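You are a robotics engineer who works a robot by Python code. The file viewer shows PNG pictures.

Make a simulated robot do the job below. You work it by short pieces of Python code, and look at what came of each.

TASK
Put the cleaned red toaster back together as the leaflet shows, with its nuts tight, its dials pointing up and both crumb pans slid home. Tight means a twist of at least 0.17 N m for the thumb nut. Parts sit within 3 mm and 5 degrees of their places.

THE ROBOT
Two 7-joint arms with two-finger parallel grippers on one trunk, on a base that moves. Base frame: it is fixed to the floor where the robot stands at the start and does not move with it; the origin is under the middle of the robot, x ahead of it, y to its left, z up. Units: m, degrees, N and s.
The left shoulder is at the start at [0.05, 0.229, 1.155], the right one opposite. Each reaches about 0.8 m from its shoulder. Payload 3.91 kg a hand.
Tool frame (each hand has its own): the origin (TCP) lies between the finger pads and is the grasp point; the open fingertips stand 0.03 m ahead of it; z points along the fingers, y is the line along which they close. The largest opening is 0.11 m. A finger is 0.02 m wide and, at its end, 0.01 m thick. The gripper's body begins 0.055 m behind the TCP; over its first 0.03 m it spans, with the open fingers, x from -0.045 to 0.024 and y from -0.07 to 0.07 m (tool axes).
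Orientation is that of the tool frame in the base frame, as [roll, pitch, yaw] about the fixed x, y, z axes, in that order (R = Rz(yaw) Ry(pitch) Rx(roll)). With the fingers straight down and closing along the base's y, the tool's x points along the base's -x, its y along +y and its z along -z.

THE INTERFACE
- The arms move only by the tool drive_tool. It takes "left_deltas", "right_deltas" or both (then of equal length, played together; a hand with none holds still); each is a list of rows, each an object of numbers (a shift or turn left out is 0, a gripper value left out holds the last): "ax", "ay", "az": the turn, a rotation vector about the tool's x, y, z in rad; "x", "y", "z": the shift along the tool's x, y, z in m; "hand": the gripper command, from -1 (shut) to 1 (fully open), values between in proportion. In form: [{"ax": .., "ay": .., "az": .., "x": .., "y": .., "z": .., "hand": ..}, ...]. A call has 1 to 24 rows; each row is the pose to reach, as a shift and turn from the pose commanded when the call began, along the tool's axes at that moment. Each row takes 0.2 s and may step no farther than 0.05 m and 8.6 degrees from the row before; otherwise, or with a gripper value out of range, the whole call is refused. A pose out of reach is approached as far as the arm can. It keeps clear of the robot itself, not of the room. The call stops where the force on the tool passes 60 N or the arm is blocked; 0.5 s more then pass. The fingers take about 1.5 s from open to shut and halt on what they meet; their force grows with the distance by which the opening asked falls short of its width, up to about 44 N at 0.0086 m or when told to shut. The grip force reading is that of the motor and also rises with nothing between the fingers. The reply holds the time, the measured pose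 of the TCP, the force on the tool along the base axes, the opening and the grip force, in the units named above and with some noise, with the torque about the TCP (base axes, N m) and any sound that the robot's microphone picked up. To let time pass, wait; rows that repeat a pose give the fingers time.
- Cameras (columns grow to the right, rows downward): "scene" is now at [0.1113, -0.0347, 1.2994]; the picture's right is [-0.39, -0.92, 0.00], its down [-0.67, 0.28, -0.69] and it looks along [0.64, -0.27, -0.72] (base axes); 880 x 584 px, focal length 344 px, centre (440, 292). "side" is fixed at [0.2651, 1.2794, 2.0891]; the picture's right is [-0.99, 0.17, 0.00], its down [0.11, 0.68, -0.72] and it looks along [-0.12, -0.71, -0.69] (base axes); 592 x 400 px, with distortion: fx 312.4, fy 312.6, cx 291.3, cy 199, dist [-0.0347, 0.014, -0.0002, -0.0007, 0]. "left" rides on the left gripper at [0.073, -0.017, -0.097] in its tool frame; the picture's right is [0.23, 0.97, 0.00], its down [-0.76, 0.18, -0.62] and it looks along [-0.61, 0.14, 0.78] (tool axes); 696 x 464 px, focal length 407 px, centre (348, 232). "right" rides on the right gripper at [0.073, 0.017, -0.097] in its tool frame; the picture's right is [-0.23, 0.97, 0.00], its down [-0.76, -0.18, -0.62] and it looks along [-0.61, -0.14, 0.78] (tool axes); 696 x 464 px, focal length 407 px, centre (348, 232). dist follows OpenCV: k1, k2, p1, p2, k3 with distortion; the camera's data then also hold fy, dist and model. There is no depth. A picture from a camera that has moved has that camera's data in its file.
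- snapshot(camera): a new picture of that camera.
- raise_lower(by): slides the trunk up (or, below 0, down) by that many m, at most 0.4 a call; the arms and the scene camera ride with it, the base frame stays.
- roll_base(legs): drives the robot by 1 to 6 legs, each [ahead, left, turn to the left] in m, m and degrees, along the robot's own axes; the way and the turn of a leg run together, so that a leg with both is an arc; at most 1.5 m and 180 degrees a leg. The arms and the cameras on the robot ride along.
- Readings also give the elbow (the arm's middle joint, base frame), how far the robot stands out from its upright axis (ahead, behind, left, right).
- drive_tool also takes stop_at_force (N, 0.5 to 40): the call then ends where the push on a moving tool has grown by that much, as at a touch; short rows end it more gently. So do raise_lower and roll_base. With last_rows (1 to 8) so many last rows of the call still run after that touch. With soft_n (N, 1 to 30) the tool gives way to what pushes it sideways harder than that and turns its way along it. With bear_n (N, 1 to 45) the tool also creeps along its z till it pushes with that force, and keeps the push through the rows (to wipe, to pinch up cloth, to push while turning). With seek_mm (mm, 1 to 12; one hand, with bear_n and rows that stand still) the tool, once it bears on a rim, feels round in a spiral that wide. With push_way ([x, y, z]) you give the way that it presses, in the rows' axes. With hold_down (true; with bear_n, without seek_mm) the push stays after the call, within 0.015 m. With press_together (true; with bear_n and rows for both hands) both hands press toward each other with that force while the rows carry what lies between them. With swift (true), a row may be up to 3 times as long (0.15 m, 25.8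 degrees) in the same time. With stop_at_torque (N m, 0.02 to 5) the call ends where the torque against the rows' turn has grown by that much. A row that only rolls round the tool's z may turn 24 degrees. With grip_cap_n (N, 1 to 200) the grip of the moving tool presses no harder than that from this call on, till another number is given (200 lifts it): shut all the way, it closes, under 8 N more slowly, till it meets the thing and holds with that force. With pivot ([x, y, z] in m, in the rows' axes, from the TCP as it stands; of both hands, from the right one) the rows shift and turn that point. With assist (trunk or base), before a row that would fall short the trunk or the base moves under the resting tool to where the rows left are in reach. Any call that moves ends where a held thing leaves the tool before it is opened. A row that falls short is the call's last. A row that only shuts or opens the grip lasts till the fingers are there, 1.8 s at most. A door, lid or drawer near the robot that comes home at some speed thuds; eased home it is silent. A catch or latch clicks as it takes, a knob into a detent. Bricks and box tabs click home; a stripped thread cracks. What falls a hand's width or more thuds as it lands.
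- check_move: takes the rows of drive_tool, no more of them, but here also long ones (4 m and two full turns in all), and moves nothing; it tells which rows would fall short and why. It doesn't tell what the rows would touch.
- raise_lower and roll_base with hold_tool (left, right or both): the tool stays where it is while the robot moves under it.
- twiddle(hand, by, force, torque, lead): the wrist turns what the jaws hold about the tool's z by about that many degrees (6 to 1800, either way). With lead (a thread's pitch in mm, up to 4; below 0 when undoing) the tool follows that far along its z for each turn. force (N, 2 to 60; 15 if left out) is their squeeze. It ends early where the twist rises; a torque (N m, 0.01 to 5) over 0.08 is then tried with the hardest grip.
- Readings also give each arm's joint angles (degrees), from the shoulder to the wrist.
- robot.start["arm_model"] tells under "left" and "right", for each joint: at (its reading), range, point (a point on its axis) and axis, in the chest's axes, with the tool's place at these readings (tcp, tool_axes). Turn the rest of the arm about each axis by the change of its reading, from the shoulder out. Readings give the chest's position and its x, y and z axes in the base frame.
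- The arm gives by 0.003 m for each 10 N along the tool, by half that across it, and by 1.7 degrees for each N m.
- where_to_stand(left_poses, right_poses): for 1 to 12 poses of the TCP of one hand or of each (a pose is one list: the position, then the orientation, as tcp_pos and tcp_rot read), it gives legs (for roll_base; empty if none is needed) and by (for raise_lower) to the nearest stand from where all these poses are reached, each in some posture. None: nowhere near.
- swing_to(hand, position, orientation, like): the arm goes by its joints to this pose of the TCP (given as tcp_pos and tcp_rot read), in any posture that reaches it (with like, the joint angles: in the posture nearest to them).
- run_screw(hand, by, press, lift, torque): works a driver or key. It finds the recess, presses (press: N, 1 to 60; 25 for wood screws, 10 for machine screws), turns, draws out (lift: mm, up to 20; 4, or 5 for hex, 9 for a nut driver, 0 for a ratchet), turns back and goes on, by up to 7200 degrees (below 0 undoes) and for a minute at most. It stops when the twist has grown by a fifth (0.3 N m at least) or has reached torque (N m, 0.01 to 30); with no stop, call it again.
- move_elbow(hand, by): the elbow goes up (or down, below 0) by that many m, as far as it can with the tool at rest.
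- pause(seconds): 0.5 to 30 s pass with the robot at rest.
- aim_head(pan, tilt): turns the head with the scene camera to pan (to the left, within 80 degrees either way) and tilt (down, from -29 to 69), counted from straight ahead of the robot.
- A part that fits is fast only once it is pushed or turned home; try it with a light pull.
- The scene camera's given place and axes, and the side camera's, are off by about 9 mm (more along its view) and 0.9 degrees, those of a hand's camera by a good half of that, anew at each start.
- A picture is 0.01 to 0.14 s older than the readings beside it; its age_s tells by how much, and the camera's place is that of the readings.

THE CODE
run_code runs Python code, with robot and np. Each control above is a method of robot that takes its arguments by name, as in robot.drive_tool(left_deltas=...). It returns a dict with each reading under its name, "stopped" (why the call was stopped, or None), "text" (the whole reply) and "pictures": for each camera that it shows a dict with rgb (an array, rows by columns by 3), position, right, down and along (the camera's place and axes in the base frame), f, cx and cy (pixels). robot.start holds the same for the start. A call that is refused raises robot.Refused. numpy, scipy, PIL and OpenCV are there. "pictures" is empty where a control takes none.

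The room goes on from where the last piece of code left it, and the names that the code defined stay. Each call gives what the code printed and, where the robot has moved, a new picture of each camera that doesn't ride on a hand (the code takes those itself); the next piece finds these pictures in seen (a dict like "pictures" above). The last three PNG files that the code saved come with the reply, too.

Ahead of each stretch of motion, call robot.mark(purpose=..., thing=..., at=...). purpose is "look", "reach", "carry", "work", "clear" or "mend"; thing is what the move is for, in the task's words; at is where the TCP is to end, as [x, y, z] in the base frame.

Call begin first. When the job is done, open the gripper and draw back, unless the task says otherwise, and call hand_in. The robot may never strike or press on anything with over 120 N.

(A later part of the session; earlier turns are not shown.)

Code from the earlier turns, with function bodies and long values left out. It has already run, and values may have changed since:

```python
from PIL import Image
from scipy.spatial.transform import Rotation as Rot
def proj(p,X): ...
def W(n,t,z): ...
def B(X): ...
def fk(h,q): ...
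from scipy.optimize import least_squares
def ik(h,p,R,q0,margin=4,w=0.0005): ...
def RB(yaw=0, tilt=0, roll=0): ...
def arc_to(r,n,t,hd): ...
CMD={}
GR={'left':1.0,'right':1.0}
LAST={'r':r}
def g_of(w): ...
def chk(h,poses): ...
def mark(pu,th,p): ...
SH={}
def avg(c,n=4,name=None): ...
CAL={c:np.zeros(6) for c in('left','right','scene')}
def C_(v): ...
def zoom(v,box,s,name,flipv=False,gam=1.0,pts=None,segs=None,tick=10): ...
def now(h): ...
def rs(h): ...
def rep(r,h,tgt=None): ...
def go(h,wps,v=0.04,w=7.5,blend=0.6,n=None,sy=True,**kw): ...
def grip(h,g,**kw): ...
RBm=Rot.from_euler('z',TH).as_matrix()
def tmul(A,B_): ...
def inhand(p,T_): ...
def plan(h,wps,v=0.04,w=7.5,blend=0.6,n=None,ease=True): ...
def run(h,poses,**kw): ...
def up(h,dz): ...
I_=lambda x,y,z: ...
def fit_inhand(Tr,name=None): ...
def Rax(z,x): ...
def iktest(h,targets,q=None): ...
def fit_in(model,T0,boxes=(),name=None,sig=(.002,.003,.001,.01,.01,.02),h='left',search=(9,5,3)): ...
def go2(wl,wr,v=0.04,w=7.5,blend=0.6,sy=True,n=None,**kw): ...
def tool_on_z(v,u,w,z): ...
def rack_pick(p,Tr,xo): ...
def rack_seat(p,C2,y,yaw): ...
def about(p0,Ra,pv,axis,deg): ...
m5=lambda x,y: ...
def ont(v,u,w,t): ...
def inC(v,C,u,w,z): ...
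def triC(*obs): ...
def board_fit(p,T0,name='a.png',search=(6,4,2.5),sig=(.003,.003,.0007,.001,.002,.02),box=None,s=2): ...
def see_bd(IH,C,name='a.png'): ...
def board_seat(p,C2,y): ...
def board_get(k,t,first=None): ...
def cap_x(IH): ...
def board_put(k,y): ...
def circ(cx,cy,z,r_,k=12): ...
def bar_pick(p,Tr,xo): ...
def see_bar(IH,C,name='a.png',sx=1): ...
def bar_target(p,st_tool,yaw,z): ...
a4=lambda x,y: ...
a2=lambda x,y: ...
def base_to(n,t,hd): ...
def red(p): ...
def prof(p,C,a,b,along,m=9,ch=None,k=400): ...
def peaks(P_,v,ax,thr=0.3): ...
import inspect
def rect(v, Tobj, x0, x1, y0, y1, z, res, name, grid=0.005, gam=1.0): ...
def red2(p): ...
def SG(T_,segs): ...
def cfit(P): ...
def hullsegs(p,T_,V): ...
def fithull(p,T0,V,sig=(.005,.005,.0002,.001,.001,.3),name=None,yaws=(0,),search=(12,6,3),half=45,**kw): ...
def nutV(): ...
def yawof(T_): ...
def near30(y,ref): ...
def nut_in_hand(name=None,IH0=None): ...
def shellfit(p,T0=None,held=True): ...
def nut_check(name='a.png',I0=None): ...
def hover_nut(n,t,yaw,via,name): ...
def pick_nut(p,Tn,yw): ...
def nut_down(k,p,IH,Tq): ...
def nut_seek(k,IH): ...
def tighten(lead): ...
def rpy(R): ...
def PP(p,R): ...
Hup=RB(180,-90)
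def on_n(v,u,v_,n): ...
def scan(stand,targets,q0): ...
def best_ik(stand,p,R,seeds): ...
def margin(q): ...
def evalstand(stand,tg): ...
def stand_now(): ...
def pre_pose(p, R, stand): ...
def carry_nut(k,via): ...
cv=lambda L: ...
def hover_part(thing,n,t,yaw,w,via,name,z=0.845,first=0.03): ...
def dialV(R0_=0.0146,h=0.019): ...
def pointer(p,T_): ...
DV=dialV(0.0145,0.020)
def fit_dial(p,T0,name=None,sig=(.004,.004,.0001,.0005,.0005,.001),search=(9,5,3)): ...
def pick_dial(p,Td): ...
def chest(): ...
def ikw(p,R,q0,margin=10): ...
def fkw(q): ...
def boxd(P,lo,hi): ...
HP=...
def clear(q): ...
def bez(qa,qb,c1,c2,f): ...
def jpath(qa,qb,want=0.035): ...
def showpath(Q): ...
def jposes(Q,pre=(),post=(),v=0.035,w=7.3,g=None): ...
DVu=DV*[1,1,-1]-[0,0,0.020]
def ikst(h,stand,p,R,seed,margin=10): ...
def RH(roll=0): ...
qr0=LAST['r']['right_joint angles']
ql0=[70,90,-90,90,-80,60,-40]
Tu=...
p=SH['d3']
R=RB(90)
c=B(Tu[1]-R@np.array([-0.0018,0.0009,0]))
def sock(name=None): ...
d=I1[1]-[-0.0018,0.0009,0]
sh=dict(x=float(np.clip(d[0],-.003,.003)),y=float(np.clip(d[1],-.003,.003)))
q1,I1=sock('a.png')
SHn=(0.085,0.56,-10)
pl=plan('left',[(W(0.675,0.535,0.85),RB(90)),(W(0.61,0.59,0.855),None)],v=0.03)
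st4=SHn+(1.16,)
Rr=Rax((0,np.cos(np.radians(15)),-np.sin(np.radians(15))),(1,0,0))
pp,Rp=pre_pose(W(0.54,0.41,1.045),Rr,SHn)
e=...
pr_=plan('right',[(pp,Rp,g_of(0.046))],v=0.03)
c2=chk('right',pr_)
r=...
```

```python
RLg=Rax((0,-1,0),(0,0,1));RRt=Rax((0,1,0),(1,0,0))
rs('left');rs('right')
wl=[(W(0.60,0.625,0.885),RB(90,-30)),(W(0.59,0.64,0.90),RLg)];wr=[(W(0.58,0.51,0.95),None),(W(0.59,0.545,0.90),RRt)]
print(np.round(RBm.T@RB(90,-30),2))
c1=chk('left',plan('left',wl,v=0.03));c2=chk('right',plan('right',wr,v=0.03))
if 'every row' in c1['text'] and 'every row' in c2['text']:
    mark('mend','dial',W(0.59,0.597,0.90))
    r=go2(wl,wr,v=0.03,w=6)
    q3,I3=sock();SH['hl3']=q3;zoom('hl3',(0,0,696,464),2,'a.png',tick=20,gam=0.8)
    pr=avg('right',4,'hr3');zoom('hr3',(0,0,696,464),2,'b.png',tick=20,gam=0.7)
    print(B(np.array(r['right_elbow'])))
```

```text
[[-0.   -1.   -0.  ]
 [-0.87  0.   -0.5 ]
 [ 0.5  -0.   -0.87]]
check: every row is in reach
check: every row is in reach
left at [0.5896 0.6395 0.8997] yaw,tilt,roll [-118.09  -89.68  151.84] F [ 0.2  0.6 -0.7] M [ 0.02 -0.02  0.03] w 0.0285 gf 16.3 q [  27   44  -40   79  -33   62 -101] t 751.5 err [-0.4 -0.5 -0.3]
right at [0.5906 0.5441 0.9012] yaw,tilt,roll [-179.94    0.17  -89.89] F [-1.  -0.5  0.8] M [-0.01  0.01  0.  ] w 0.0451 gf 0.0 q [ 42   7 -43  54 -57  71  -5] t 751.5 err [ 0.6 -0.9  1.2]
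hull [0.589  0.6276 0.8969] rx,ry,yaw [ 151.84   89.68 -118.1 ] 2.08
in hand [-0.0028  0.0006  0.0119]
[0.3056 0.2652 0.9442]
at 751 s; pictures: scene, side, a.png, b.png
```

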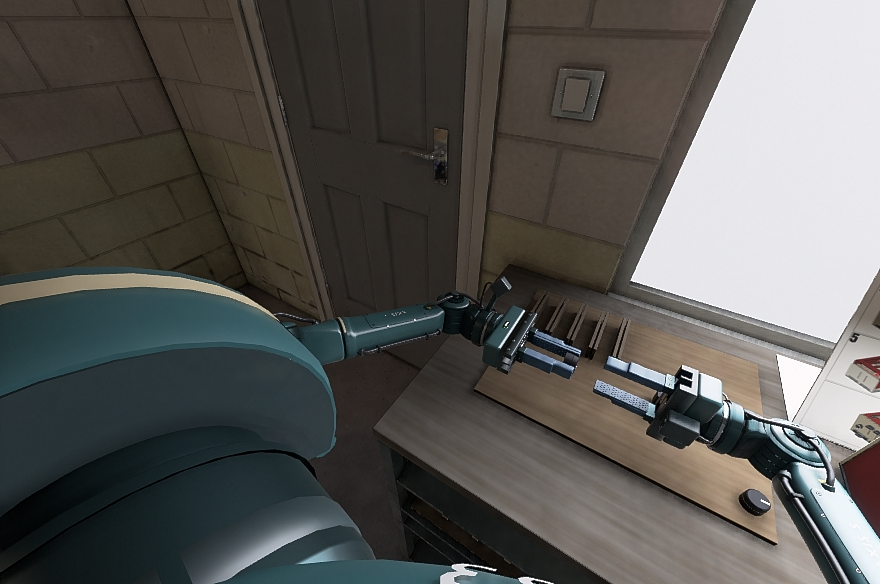

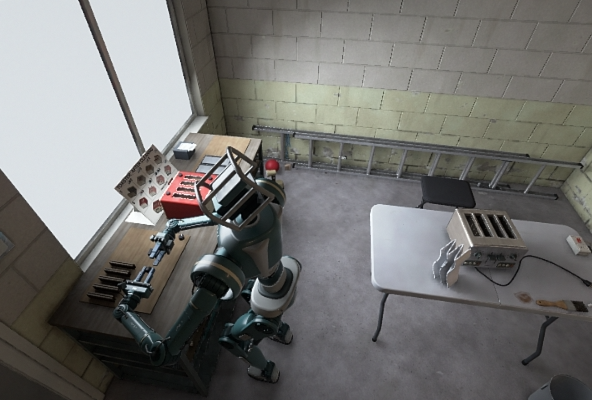

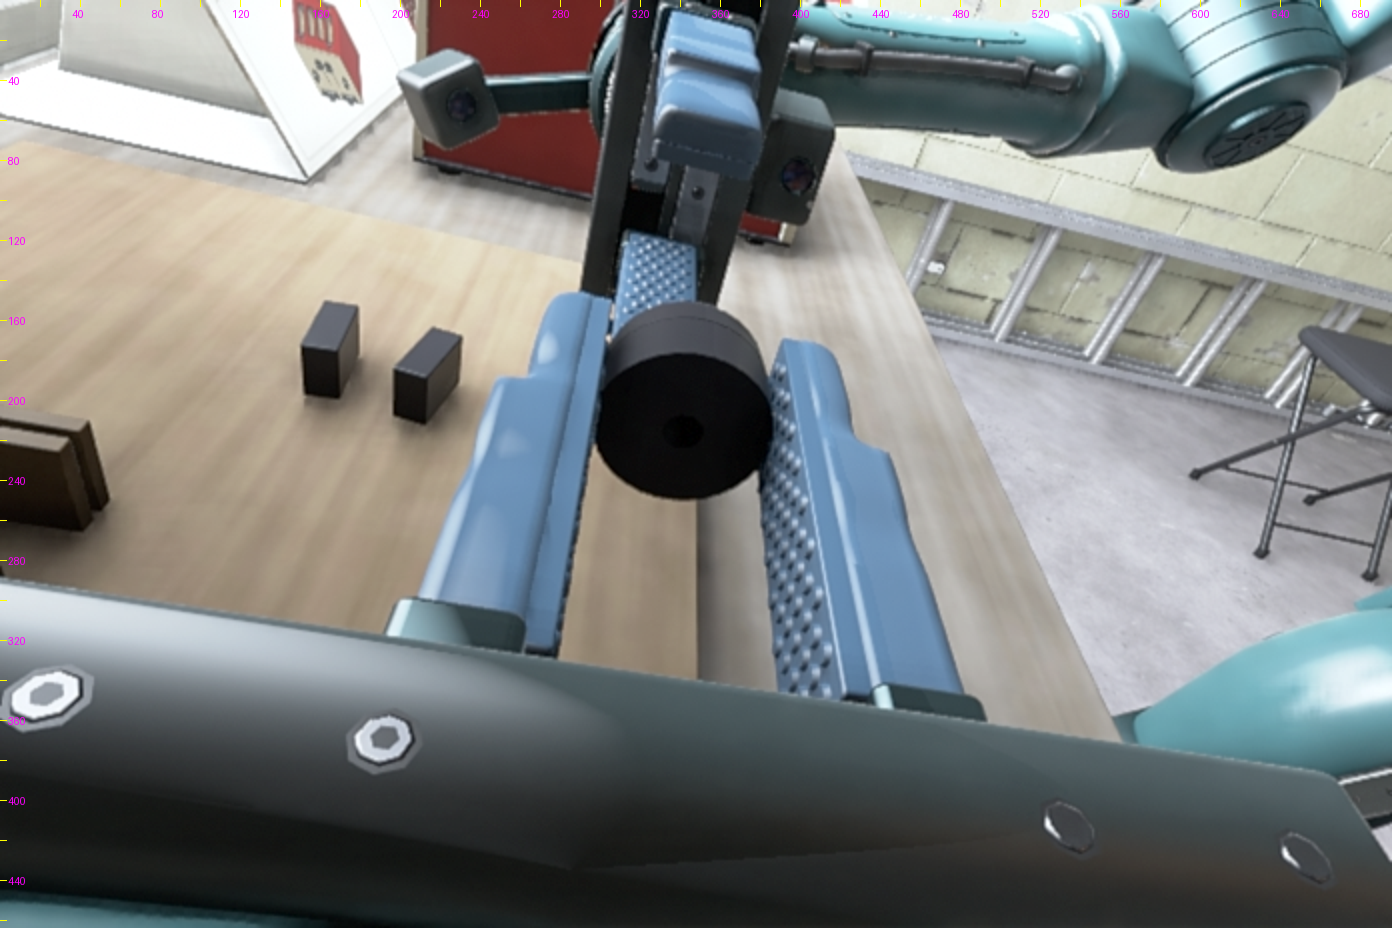

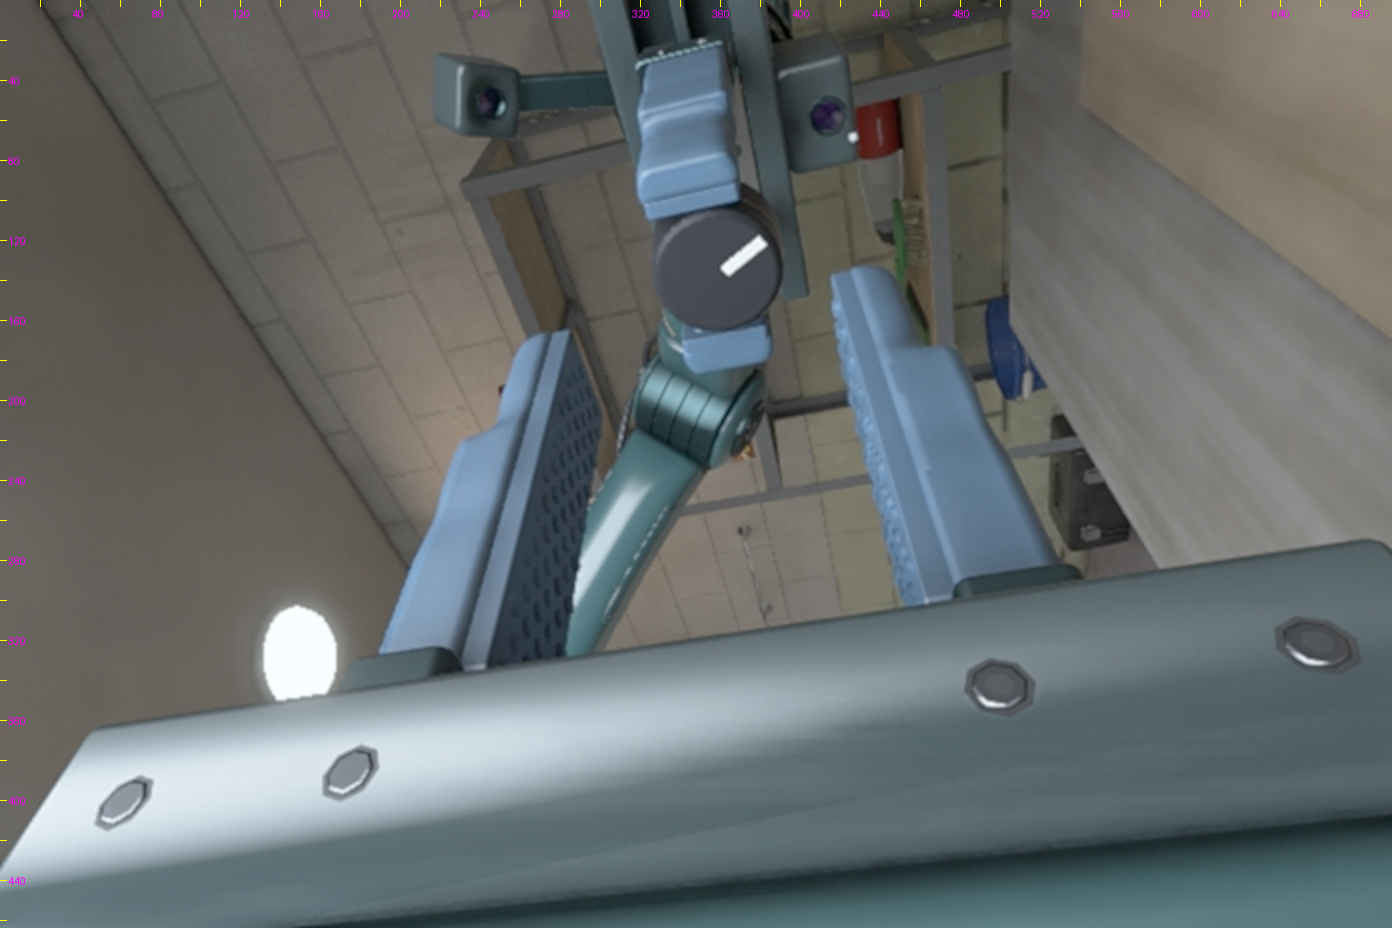

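```python
pl_=SH['hl3'];pr=SH['hr3']
def tray(p,u,v):
    c=C_(p);d=c['along']*c['f']+c['right']*(u-c['cx'])+c['down']*(v-c['cy']);return p['R'].T@(c['position']-p['tcp']),p['R'].T@d/np.linalg.norm(d)
def on_tx(p,u,v,x):
    o,d=tray(p,u,v);return o+d*(x-o[0])/d[0]
scL=[(23.5,347.5),(192.3,369.7),(534.5,413.5),(652.3,428.8)];scR=[(657.5,321.5),(499.3,342.8),(174.3,386),(61.5,401)]
S3=[on_tx(pl_,u,v,0.024) for u,v in scL];print(np.round(S3,4))
ims=[]
for v,bx in[('d3',(255,130,305,180)),('d3',(390,160,440,210)),('hr3',(255,150,305,200)),('hr3',(400,120,450,170))]:
    zoom(v,bx,7,'a.png',gam=0.7,tick=5);ims.append(np.array(Image.open('a.png')))
Image.fromarray(np.hstack(ims)).save('a.png')
print(SH['d3']['w'],pr['w'])
```

```text
[[ 0.024  -0.0444 -0.0659]
 [ 0.024  -0.0243 -0.066 ]
 [ 0.024   0.0245 -0.0659]
 [ 0.024   0.0445 -0.0659]]
0.0443 0.0451
at 751 s; pictures: a.png
```

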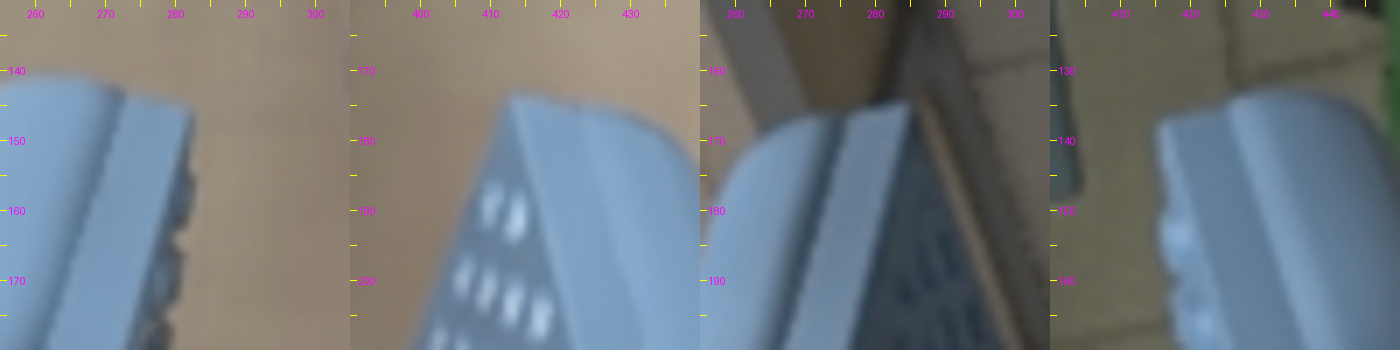

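```python
F3=[on_tx(SH['d3'],282.3,145.3,0.01),on_tx(SH['d3'],412.7,173,0.01)];print(np.round(F3,4))
mir=np.array([1,-1,1])
obs=[(s*mir,uv,1.0) for s,uv in zip(S3,scR)]+[(F3[0]*mir+[0,0.0004,0],(415.5,137),1.0),(F3[1]*mir-[0,0.0004,0],(285,164.5),1.0)]
far=[('r6',W(0.5243,-0.009,0.9212),(397.5,16)),('r6',W(0.7103,-0.009,0.9212),(309.5,6.5)),('r6',W(0.7103,0.153,0.9212),(344,139.5)),('r10',W(0.489,0.0975,0.8947),(470,146.3)),('r10',W(0.489,0.0975,0.8198),(537.7,113.3)),('r10',W(0.489,0.0435,0.8947),(465.7,84)),('r10',W(0.489,0.0435,0.8198),(540.3,50.7))]
def resid(x):
    CAL['right']=x;c=C_(pr);o=[]
    for P,uv,w in obs: o+=list((proj(c,pr['tcp']+pr['R']@P)-uv)/0.6)
    for v,P,uv in far: o+=list((proj(C_(v),P)-uv)/3)
    return np.r_[o,x/np.array([.004]*3+[.012]*3)]
s=least_squares(resid,np.zeros(6),x_scale=0.001);CAL['right']=s.x;print(s.x.round(4),np.round(resid(s.x),1))
Tl=tmul((pl_['R'],pl_['tcp']),I3)
Tf=(Tl[0]@Rot.from_euler('x',180,degrees=True).as_matrix(),Tl[1]+pl_['R']@[0.0019,-0.0009,0.020])
print('dial face in right tool, by left hand',inhand(pr,Tf)[1])
Tf2=fithull(pr,Tf,DV,sig=(.004,.004,.002,.001,.001,.001),name='a.png',half=55,search=(9,5,3));print('by right camera',inhand(pr,Tf2)[1])
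a=pointer(pr,Tf2);Tf2=(Tf2[0]@Rot.from_euler('z',a,degrees=True).as_matrix(),Tf2[1]);print(np.round(inhand(pr,Tf2)[0],3))
```

```text
[[ 0.01   -0.0226  0.0274]
 [ 0.01    0.0229  0.0274]]
[-0.0024  0.0016 -0.0029  0.0004 -0.0018 -0.0016] [ 0.4 -0.1 -0.4  0.2 -0.1 -0.2 -0.  -0.1  0.1  0.6  0.5  0.3  0.4  0.1  0.2 -0.3  0.4 -0.3 -1.  -0.7 -0.9 -0.6 -0.9 -0.8 -0.9 -0.7 -0.6  0.4 -0.7
  0.  -0.2 -0.1]
dial face in right tool, by left hand [-0.0005  0.0022  0.0635]
hull [0.5822 0.6163 0.9003] rx,ry,yaw [ -28.3    89.68 -118.24] 0.57
by right camera [-0.0083  0.0008  0.0722]
pointer axis 28.3 centroid 36.5 0.0075
[[ 0.475  0.88   0.   ]
 [ 0.88  -0.475 -0.003]
 [-0.003  0.002 -1.   ]]
at 751 s; pictures: a.png
```

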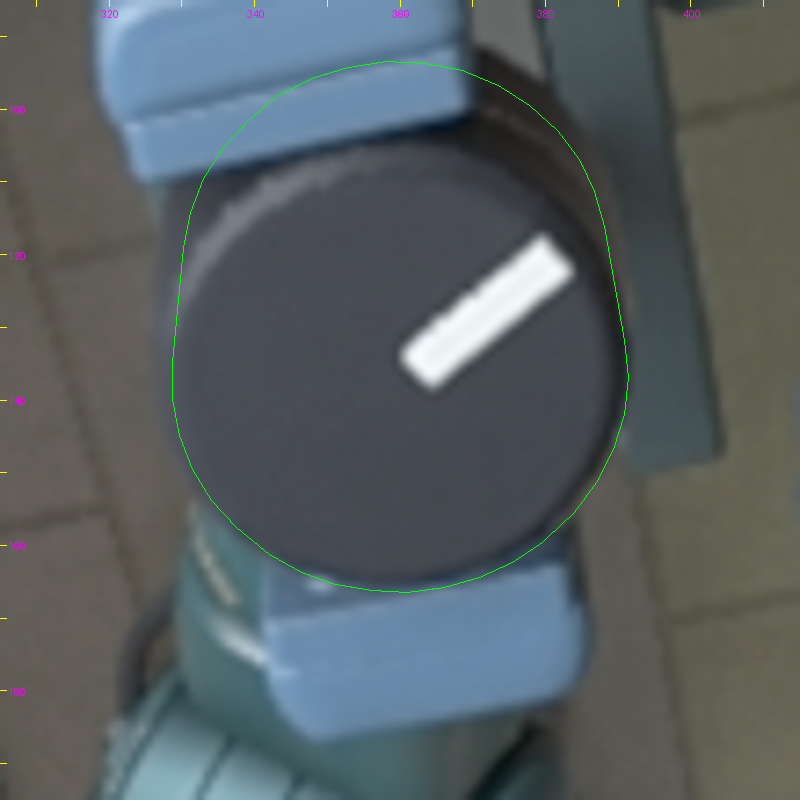

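```python
def on_tz(p,u,v,z):
    o,d=tray(p,u,v);return o+d*(z-o[2])/d[2]
print(on_tz(pr,360.5,137.5,0.0635))
CMD['right']=(pr['tcp'],pr['R'])
tgt=pr['tcp']+pr['R']@np.array([-0.001,0.0022,0.0515]);mid=pr['tcp']+pr['R']@np.array([-0.001,0.0022,0.025])
r=go('right',[(mid,RRt),(tgt,RRt)],v=0.012,sy=False,stop_at_force=3)
pr=avg('right',3,'hr4');zoom('hr4',(230,90,480,300),5,'a.png',gam=0.7)
pl_=avg('left',3,'hl4');zoom('hl4',(220,60,470,300),4,'b.png',gam=0.7)
ps=avg('scene',3,'sc13');zoom('sc13',(520,310,640,410),9,'c.png',gam=0.7)
Tl=tmul((pl_['R'],pl_['tcp']),I3);Tf=(Tl[0]@Rot.from_euler('x',180,degrees=True).as_matrix(),Tl[1]+pl_['R']@[0.0019,-0.0009,0.020]);print(inhand(pr,Tf)[1])
```

```text
[-0.0028  0.002   0.0635]
right at [0.5876 0.5952 0.8974] yaw,tilt,roll [-179.92   -0.33  -90.18] F [-1.4 -0.1 -0.1] M [ 0.03  0.01 -0.01] w 0.0451 gf 0.0 q [ 42   1 -44  52 -59  67  -6] t 754.1 err [-1.9 -0.4 -1.6]
[ 0.0024 -0.0013  0.0123]
at 754 s; pictures: scene, side, a.png, b.png, c.png
```

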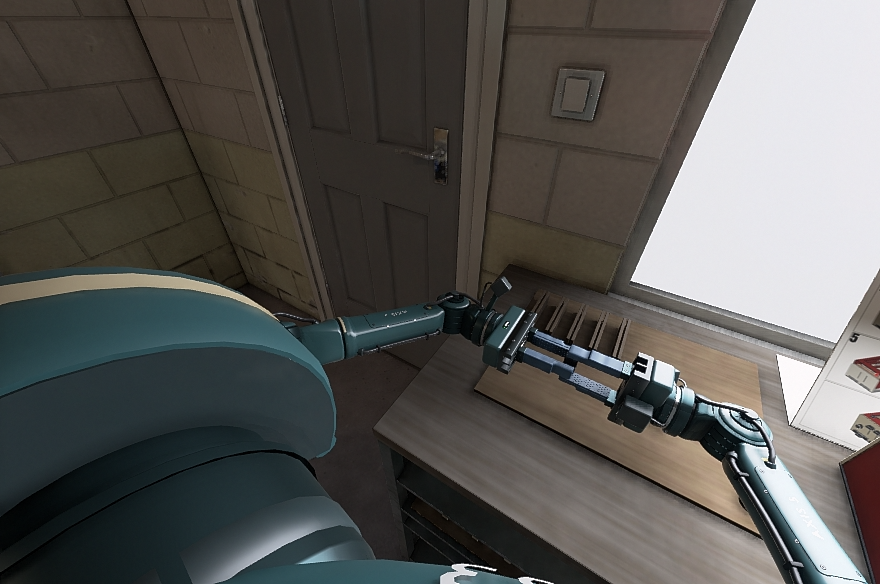

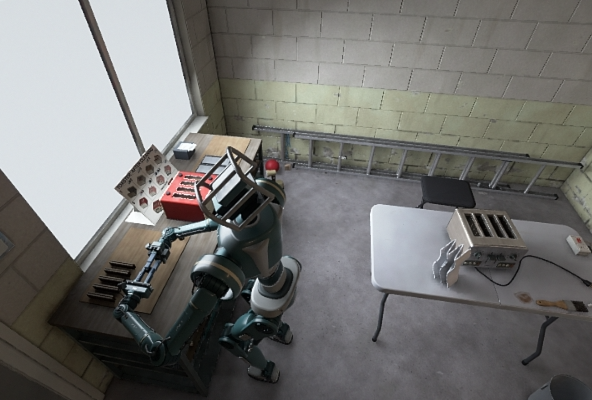

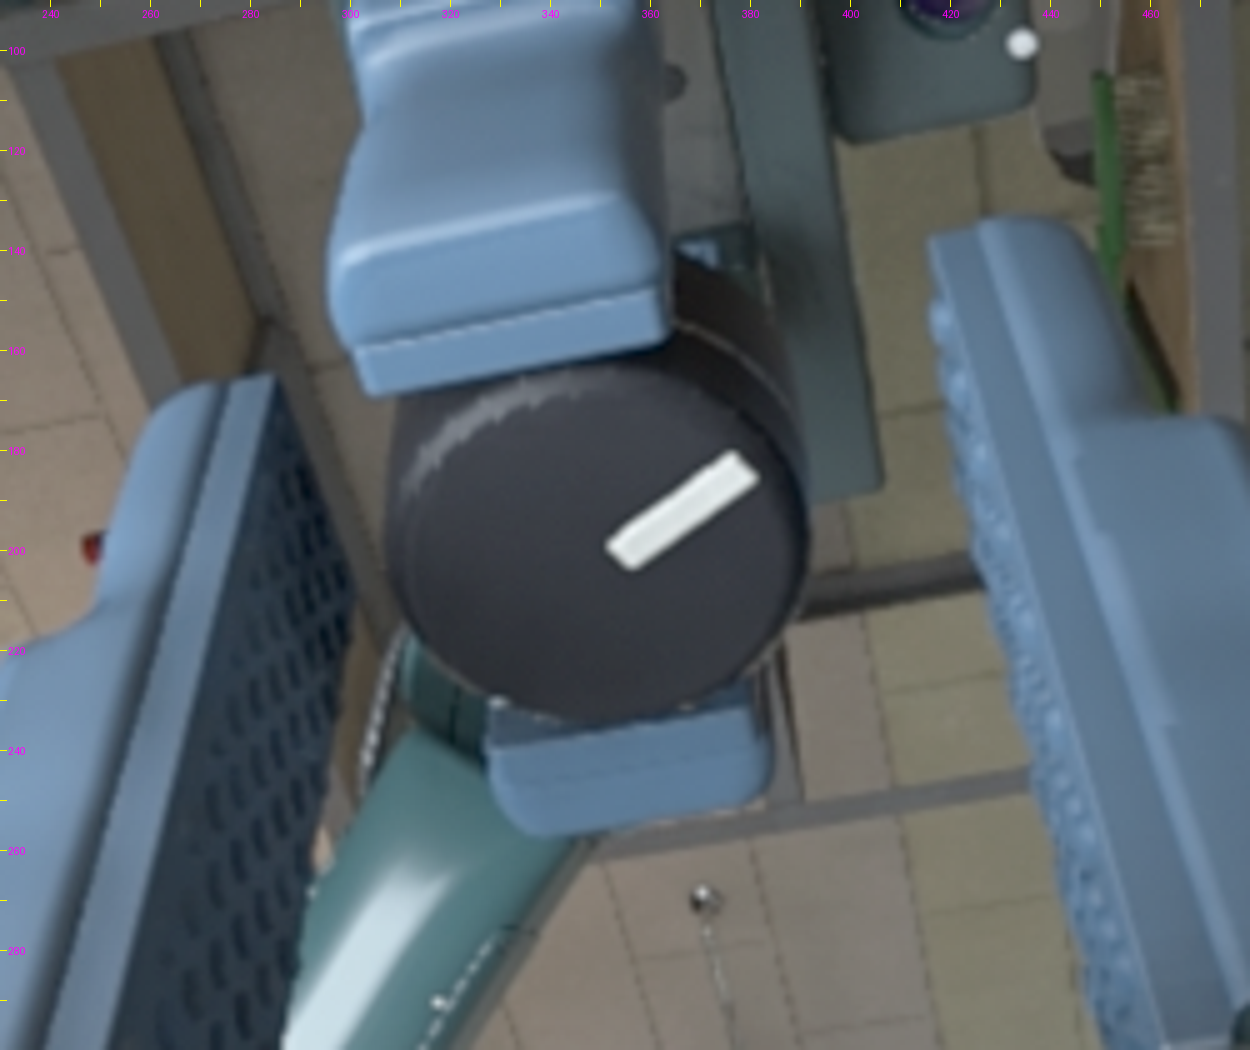

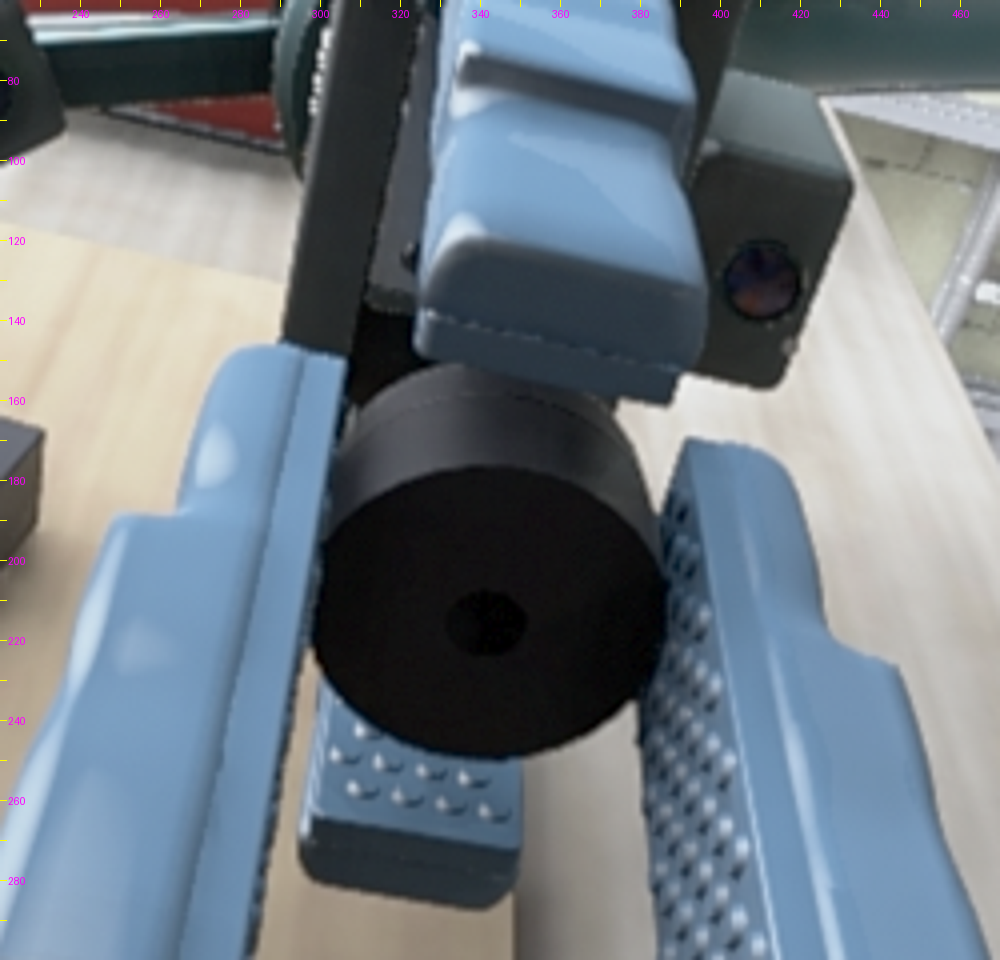

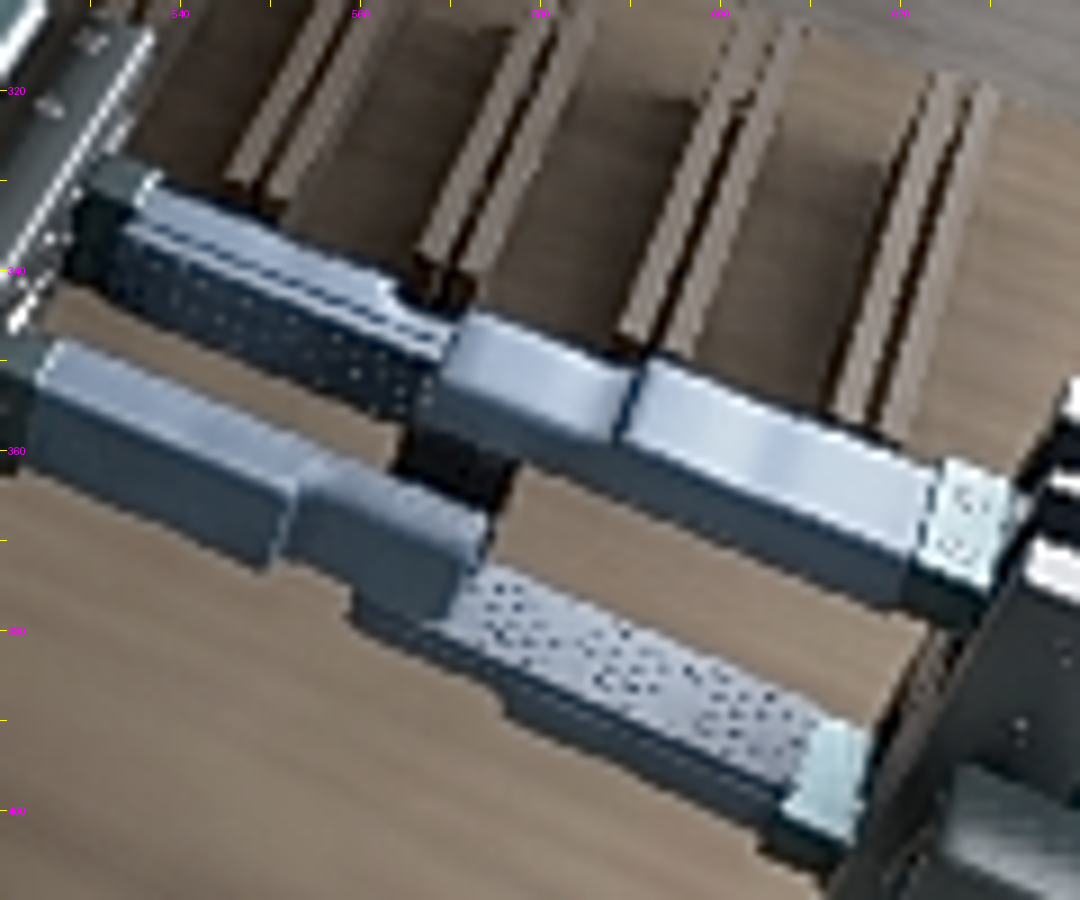

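```python
for z in(0.010,0.012,0.014,0.016):
    a=(on_tz(pl_,324.5,149,z)+on_tz(pl_,387.5,161,z))/2;b=(on_tz(pl_,298,264,z)+on_tz(pl_,350.5,270,z))/2
    print(z,'gap',(a-b).round(4),'mid',((a+b)/2).round(4),'wid',np.linalg.norm(on_tz(pl_,324.5,149,z)-on_tz(pl_,387.5,161,z)).round(4),np.linalg.norm(on_tz(pl_,298,264,z)-on_tz(pl_,350.5,270,z)).round(4))
print(on_tz(pr,351,203,0.012))
```

```text
0.01 gap [ 0.0454  0.0003 -0.    ] mid [-0.0019 -0.0005  0.01  ] wid 0.0187 0.0188
0.012 gap [0.0463 0.0003 0.    ] mid [-0.0033 -0.0002  0.012 ] wid 0.019 0.0192
0.014 gap [ 0.0471  0.0003 -0.    ] mid [-0.0047  0.0001  0.014 ] wid 0.0194 0.0195
0.016 gap [0.048  0.0003 0.    ] mid [-0.0061  0.0004  0.016 ] wid 0.0197 0.0199
[-0.001 -0.002  0.012]
at 754 s; pictures: none, as the robot has not moved
```

```python
sh=dict(y=-0.0009,z=-0.0010)
r=robot.drive_tool(right_deltas=[dict(sh,hand=g_of(0.037)),dict(sh,hand=-1)],grip_cap_n=20);LAST['r']=r;GR['right']=-1;rep(r,'right');rep(r,'left')
ok=0.027<r['right_grip_width']<0.031 and r['right_finger_force']>12
pl_=avg('left',3,'hl5');zoom('hl5',(220,60,470,300),4,'b.png',gam=0.7)
if ok:
    r=grip('left',g_of(0.044));rep(r,'right')
    pl_=avg('left',3,'hl6');zoom('hl6',(220,60,470,300),4,'b.png',gam=0.7)
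    pr=avg('right',3,'hr5');zoom('hr5',(230,90,480,300),5,'a.png',gam=0.7)
```

```text
right at [0.5898 0.5949 0.898 ] yaw,tilt,roll [179.96  -0.22 -90.23] F [-0.2 -1.2  0.5] M [-0.01 -0.01 -0.02] w 0.0285 gf 21.2 q [ 42   1 -44  52 -59  67  -6] t 755.5 
left at [0.5891 0.6401 0.8995] yaw,tilt,roll [-154.02  -89.77  115.97] F [-0.5  0.2 -0.6] M [ 0.03 -0.01  0.  ] w 0.0285 gf 17.0 q [  27   44  -40   79  -34   61 -101] t 755.5 
left at [0.5892 0.6401 0.8998] yaw,tilt,roll [-152.81  -89.78  117.19] F [ 1.  -0.1  0.6] M [-0.02  0.02 -0.02] w 0.0444 gf 0.1 q [  27   44  -40   79  -34   61 -101] t 756.2 
right at [0.5898 0.5947 0.8977] yaw,tilt,roll [179.96  -0.2  -90.21] F [ 0.1  0.6 -0.5] M [ 0.01  0.03 -0.02] w 0.0285 gf 21.1 q [ 42   1 -44  52 -59  67  -6] t 756.2
at 756 s; pictures: scene, side, b.png, a.png
```

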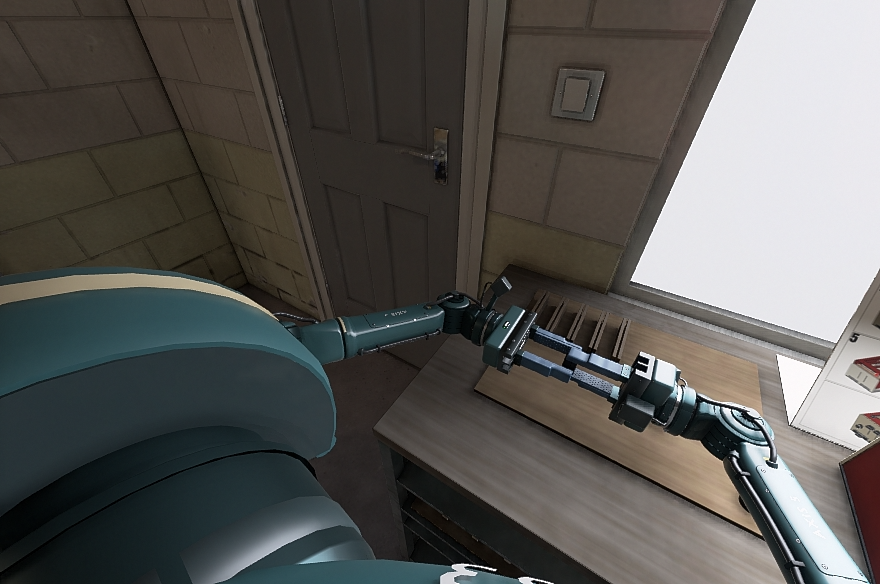

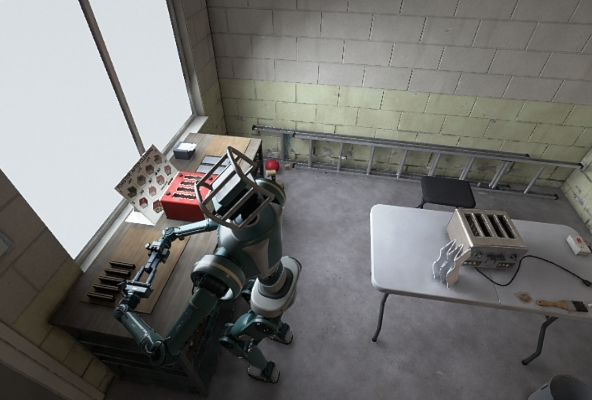

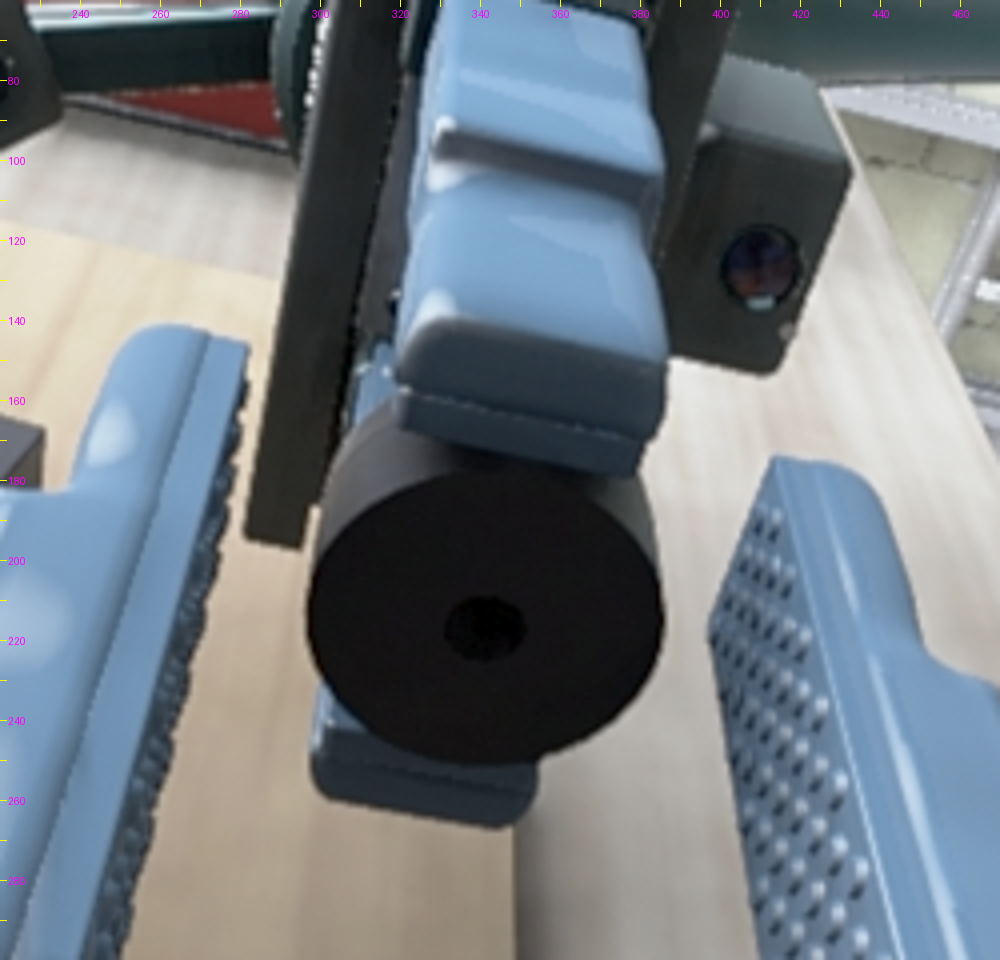

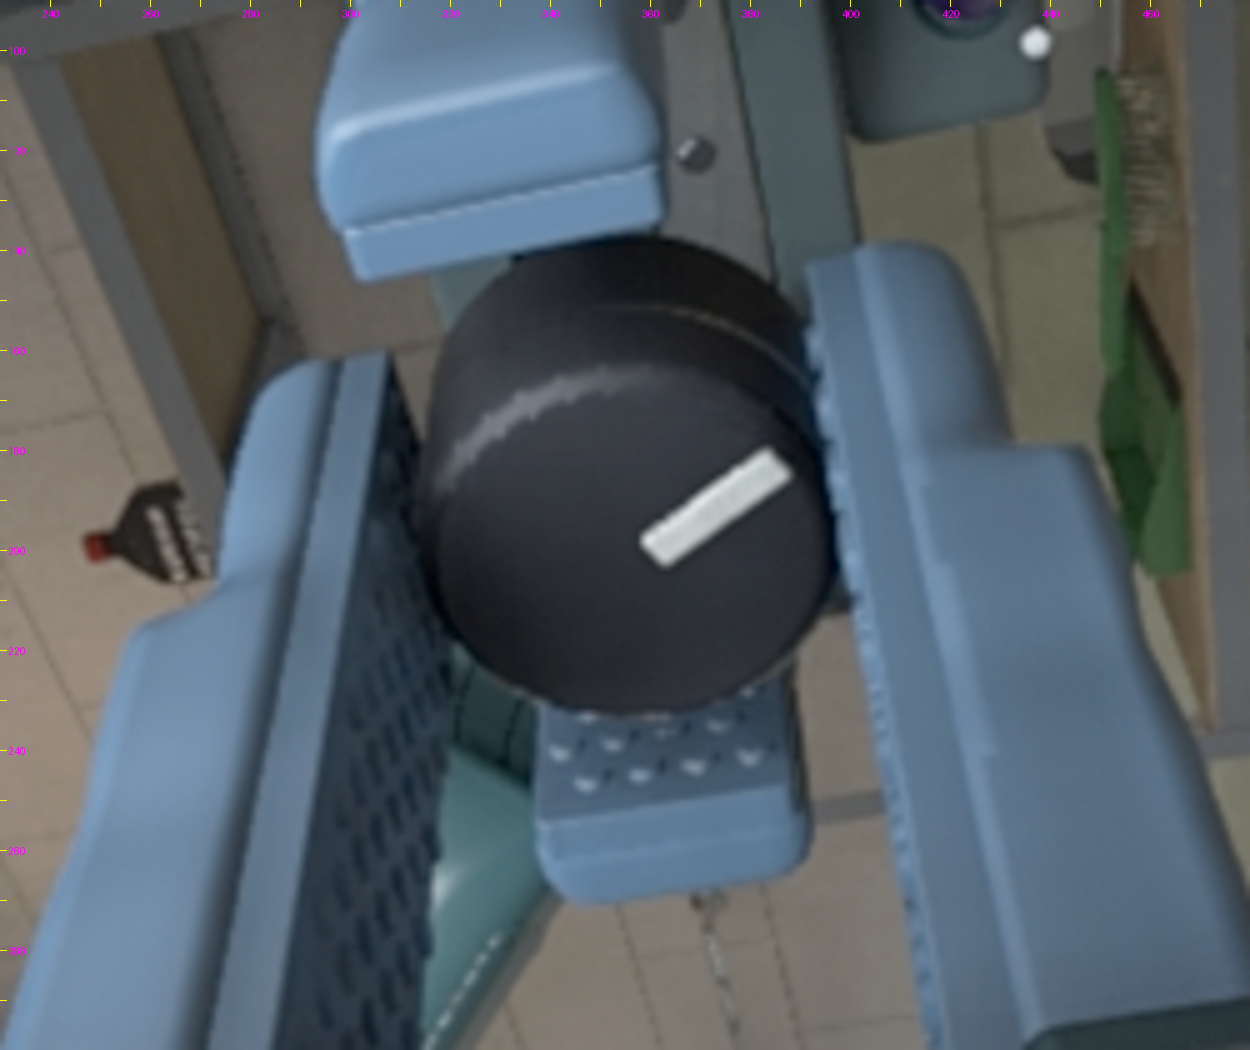

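```python
pr=SH['hr5']
T0=tmul((pr['R'],pr['tcp']),I_(*on_tz(pr,357.7,202.3,0.0125)))
Tdr=fit_dial(pr,T0,'a.png',sig=(.001,.001,.0003,.0005,.0005,.001),search=(4,3,2));IHR=inhand(pr,Tdr);print(IHR[1],np.round(IHR[0],3))
phi=np.degrees(np.arctan2(IHR[0][1,0],IHR[0][0,0]));print('phi',phi)
HS={'h':'right'}
def fkw(q):
    Rc,C=chest();o=fk(HS['h'],np.array(q,float));return Rc@o[0]+C,Rc@o[1],o[2]@Rc.T+C
def ikw(p,R,q0,margin=10):
    Rc,C=chest();return ik(HS['h'],Rc.T@(p-C),Rc.T@R,np.array(q0,float),margin=margin)
def clear(q):
    p,R,pts=fkw(q);sg=1 if HS['h']=='left' else -1
    P=[p+R@(np.array(a)*[1,sg,1]) for a,_ in HP]+[pts[5],(pts[5]*3+pts[3])/4,(pts[5]+pts[3])/2,pts[3]];rad=np.array([r for _,r in HP]+[0.055,0.05,0.05,0.06])
    Pb=np.array([B(x) for x in P])
    d1=boxd(Pb,(0.47,-0.065,0.7),(0.75,0.207,0.937))-rad
    d2=boxd(Pb,(0.395,-1,0.5),(1.0,0.85,0.795))-rad
    C=chest()[1];d4=np.linalg.norm((np.array(P)-C)[:,:2],axis=1)-0.17-rad
    return np.array([d1,d2,d4])
def jposes(Q,pre=(),post=(),v=0.035,w=7.3,g=None):
    wps=list(pre)+[(fkw(Q(f))[0],fkw(Q(f))[1],g) for f in np.linspace(0,1,21)[1:]]+list(post)
    return plan(HS['h'],wps,v=v,w=w,blend=0.4)
q0=np.array(LAST['r']['right_joint angles'])
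qa,e=ikw(W(0.585,0.55,0.90),RRt,q0);print(np.round(qa),e)
Rm=RH(-phi);print(np.round(RBm.T@Rm@IHR[0],2))
for seed in([-13,61,-33,106,-93,-38,-96],[0,40,-20,106,-70,-30,-96],[0,40,-20,106,80,30,90],[0,40,-20,106,80,30,-160]):
    qb,e=ikw(W(0.40,0.16,0.8415),Rm,seed);print(np.round(qb),e,B(fkw(qb)[2][3]).round(2))
```

```text
hull [0.5879 0.6078 0.8982] rx,ry,yaw [-90.21   0.2  179.96] 1.17
pointer axis 118.1 centroid 115.2 0.0069
[-0.0019 -0.0004  0.0131] [[ 0.471  0.882  0.   ]
 [ 0.882 -0.471  0.   ]
 [ 0.    -0.    -1.   ]]
phi 61.9001467976565
[ 41.   7. -43.  57. -57.  70.  -4.] 2.9986381641613385e-07
[[ 0. -0. -1.]
 [ 0.  1. -0.]
 [ 1.  0.  0.]]
[-24.  68. -33. 111. -95. -49. -96.] 5.025271998870201e-07 [0.02 0.05 1.04]
[-27.  66. -28. 111. -97. -46. -95.] 1.5363236966781452e-06 [0.   0.06 1.04]
[-34.  59. -17. 111.  76.  39.  87.] 5.445964655356305e-06 [-0.02  0.08  1.02]
[ -30.    5.   24.  111.  -65.   30. -162.] 1.2494654592858155e-05 [-0.05  0.31  0.89]
at 756 s; pictures: a.png
```

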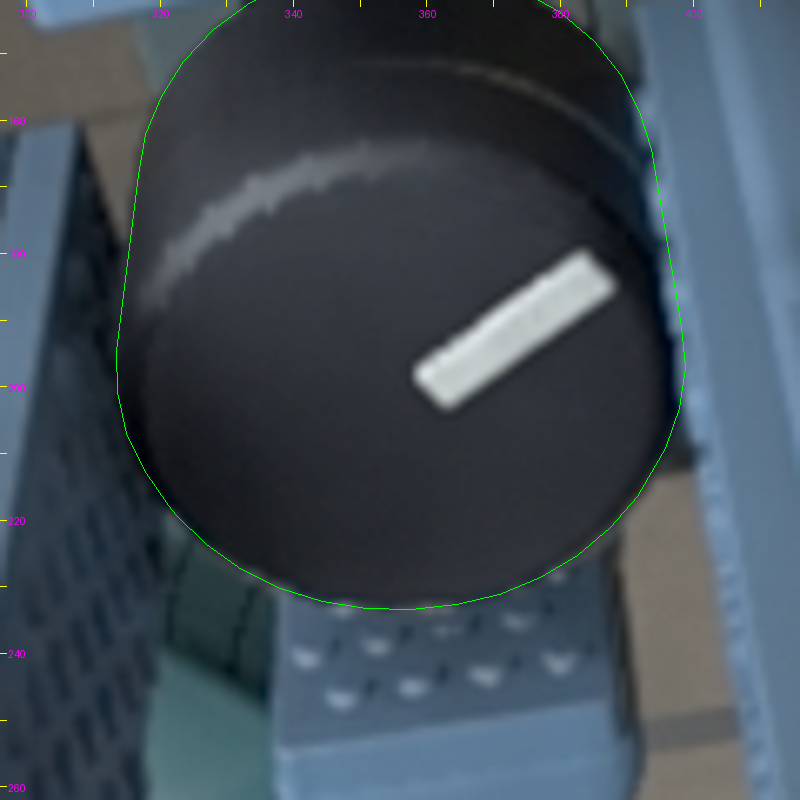

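```python
qb,e=ikw(W(0.40,0.16,0.8415),Rm,[-13,61,-33,106,-93,-38,-96])
Q=jpath(qa,qb);showpath(Q)
rs('right');rs('left');p0,Ra=CMD['right']
poses=jposes(Q,pre=[(p0+Ra@np.array([0,0,-0.04]),None)],v=0.03,w=6.5);print(len(poses));cc=chk('right',poses)
```

```text
0.0 [0.585 0.55  0.9  ] z [-0.  1.  0.] q [ 41.   7. -43.  57. -57.  70.  -4.] clr [0.059 0.025 0.135]
0.1 [0.589 0.529 0.911] z [ 0.15  0.99 -0.02] q [ 36.  13. -41.  69. -61.  59. -13.] clr [0.048 0.037 0.144]
0.2 [0.578 0.505 0.908] z [ 0.32  0.95 -0.05] q [ 30.  19. -40.  82. -65.  48. -22.] clr [0.042 0.038 0.151]
0.3 [0.554 0.48  0.9  ] z [ 0.47  0.88 -0.07] q [ 22.  26. -40.  94. -71.  35. -32.] clr [0.051 0.037 0.162]
0.4 [0.52  0.455 0.894] z [ 0.61  0.79 -0.08] q [ 13.  33. -39. 106. -78.  22. -41.] clr [0.063 0.04  0.159]
0.5 [0.481 0.43  0.893] z [ 0.72  0.69 -0.06] q [  4.  41. -39. 116. -84.   8. -50.] clr [0.101 0.048 0.139]
0.6 [0.445 0.403 0.895] z [ 0.81  0.59 -0.04] q [ -5.  48. -39. 123. -90.  -5. -59.] clr [0.095 0.059 0.113]
0.7 [0.417 0.371 0.895] z [ 0.88  0.48 -0.01] q [-12.  54. -39. 127. -95. -18. -68.] clr [0.096 0.06  0.099]
0.8 [0.399 0.326 0.886] z [ 0.94  0.35 -0.01] q [-19.  60. -38. 127. -97. -30. -77.] clr [0.1   0.052 0.105]
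0.9 [0.394 0.261 0.865] z [ 0.98  0.2  -0.01] q [-23.  65. -36. 122. -98. -40. -86.] clr [0.051 0.033 0.134]
1.0 [0.4   0.16  0.841] z [1. 0. 0.] q [-24.  68. -33. 111. -95. -49. -96.] clr [0.015 0.009 0.193]
31
check: every row is in reach
at 756 s; pictures: scene, side
```

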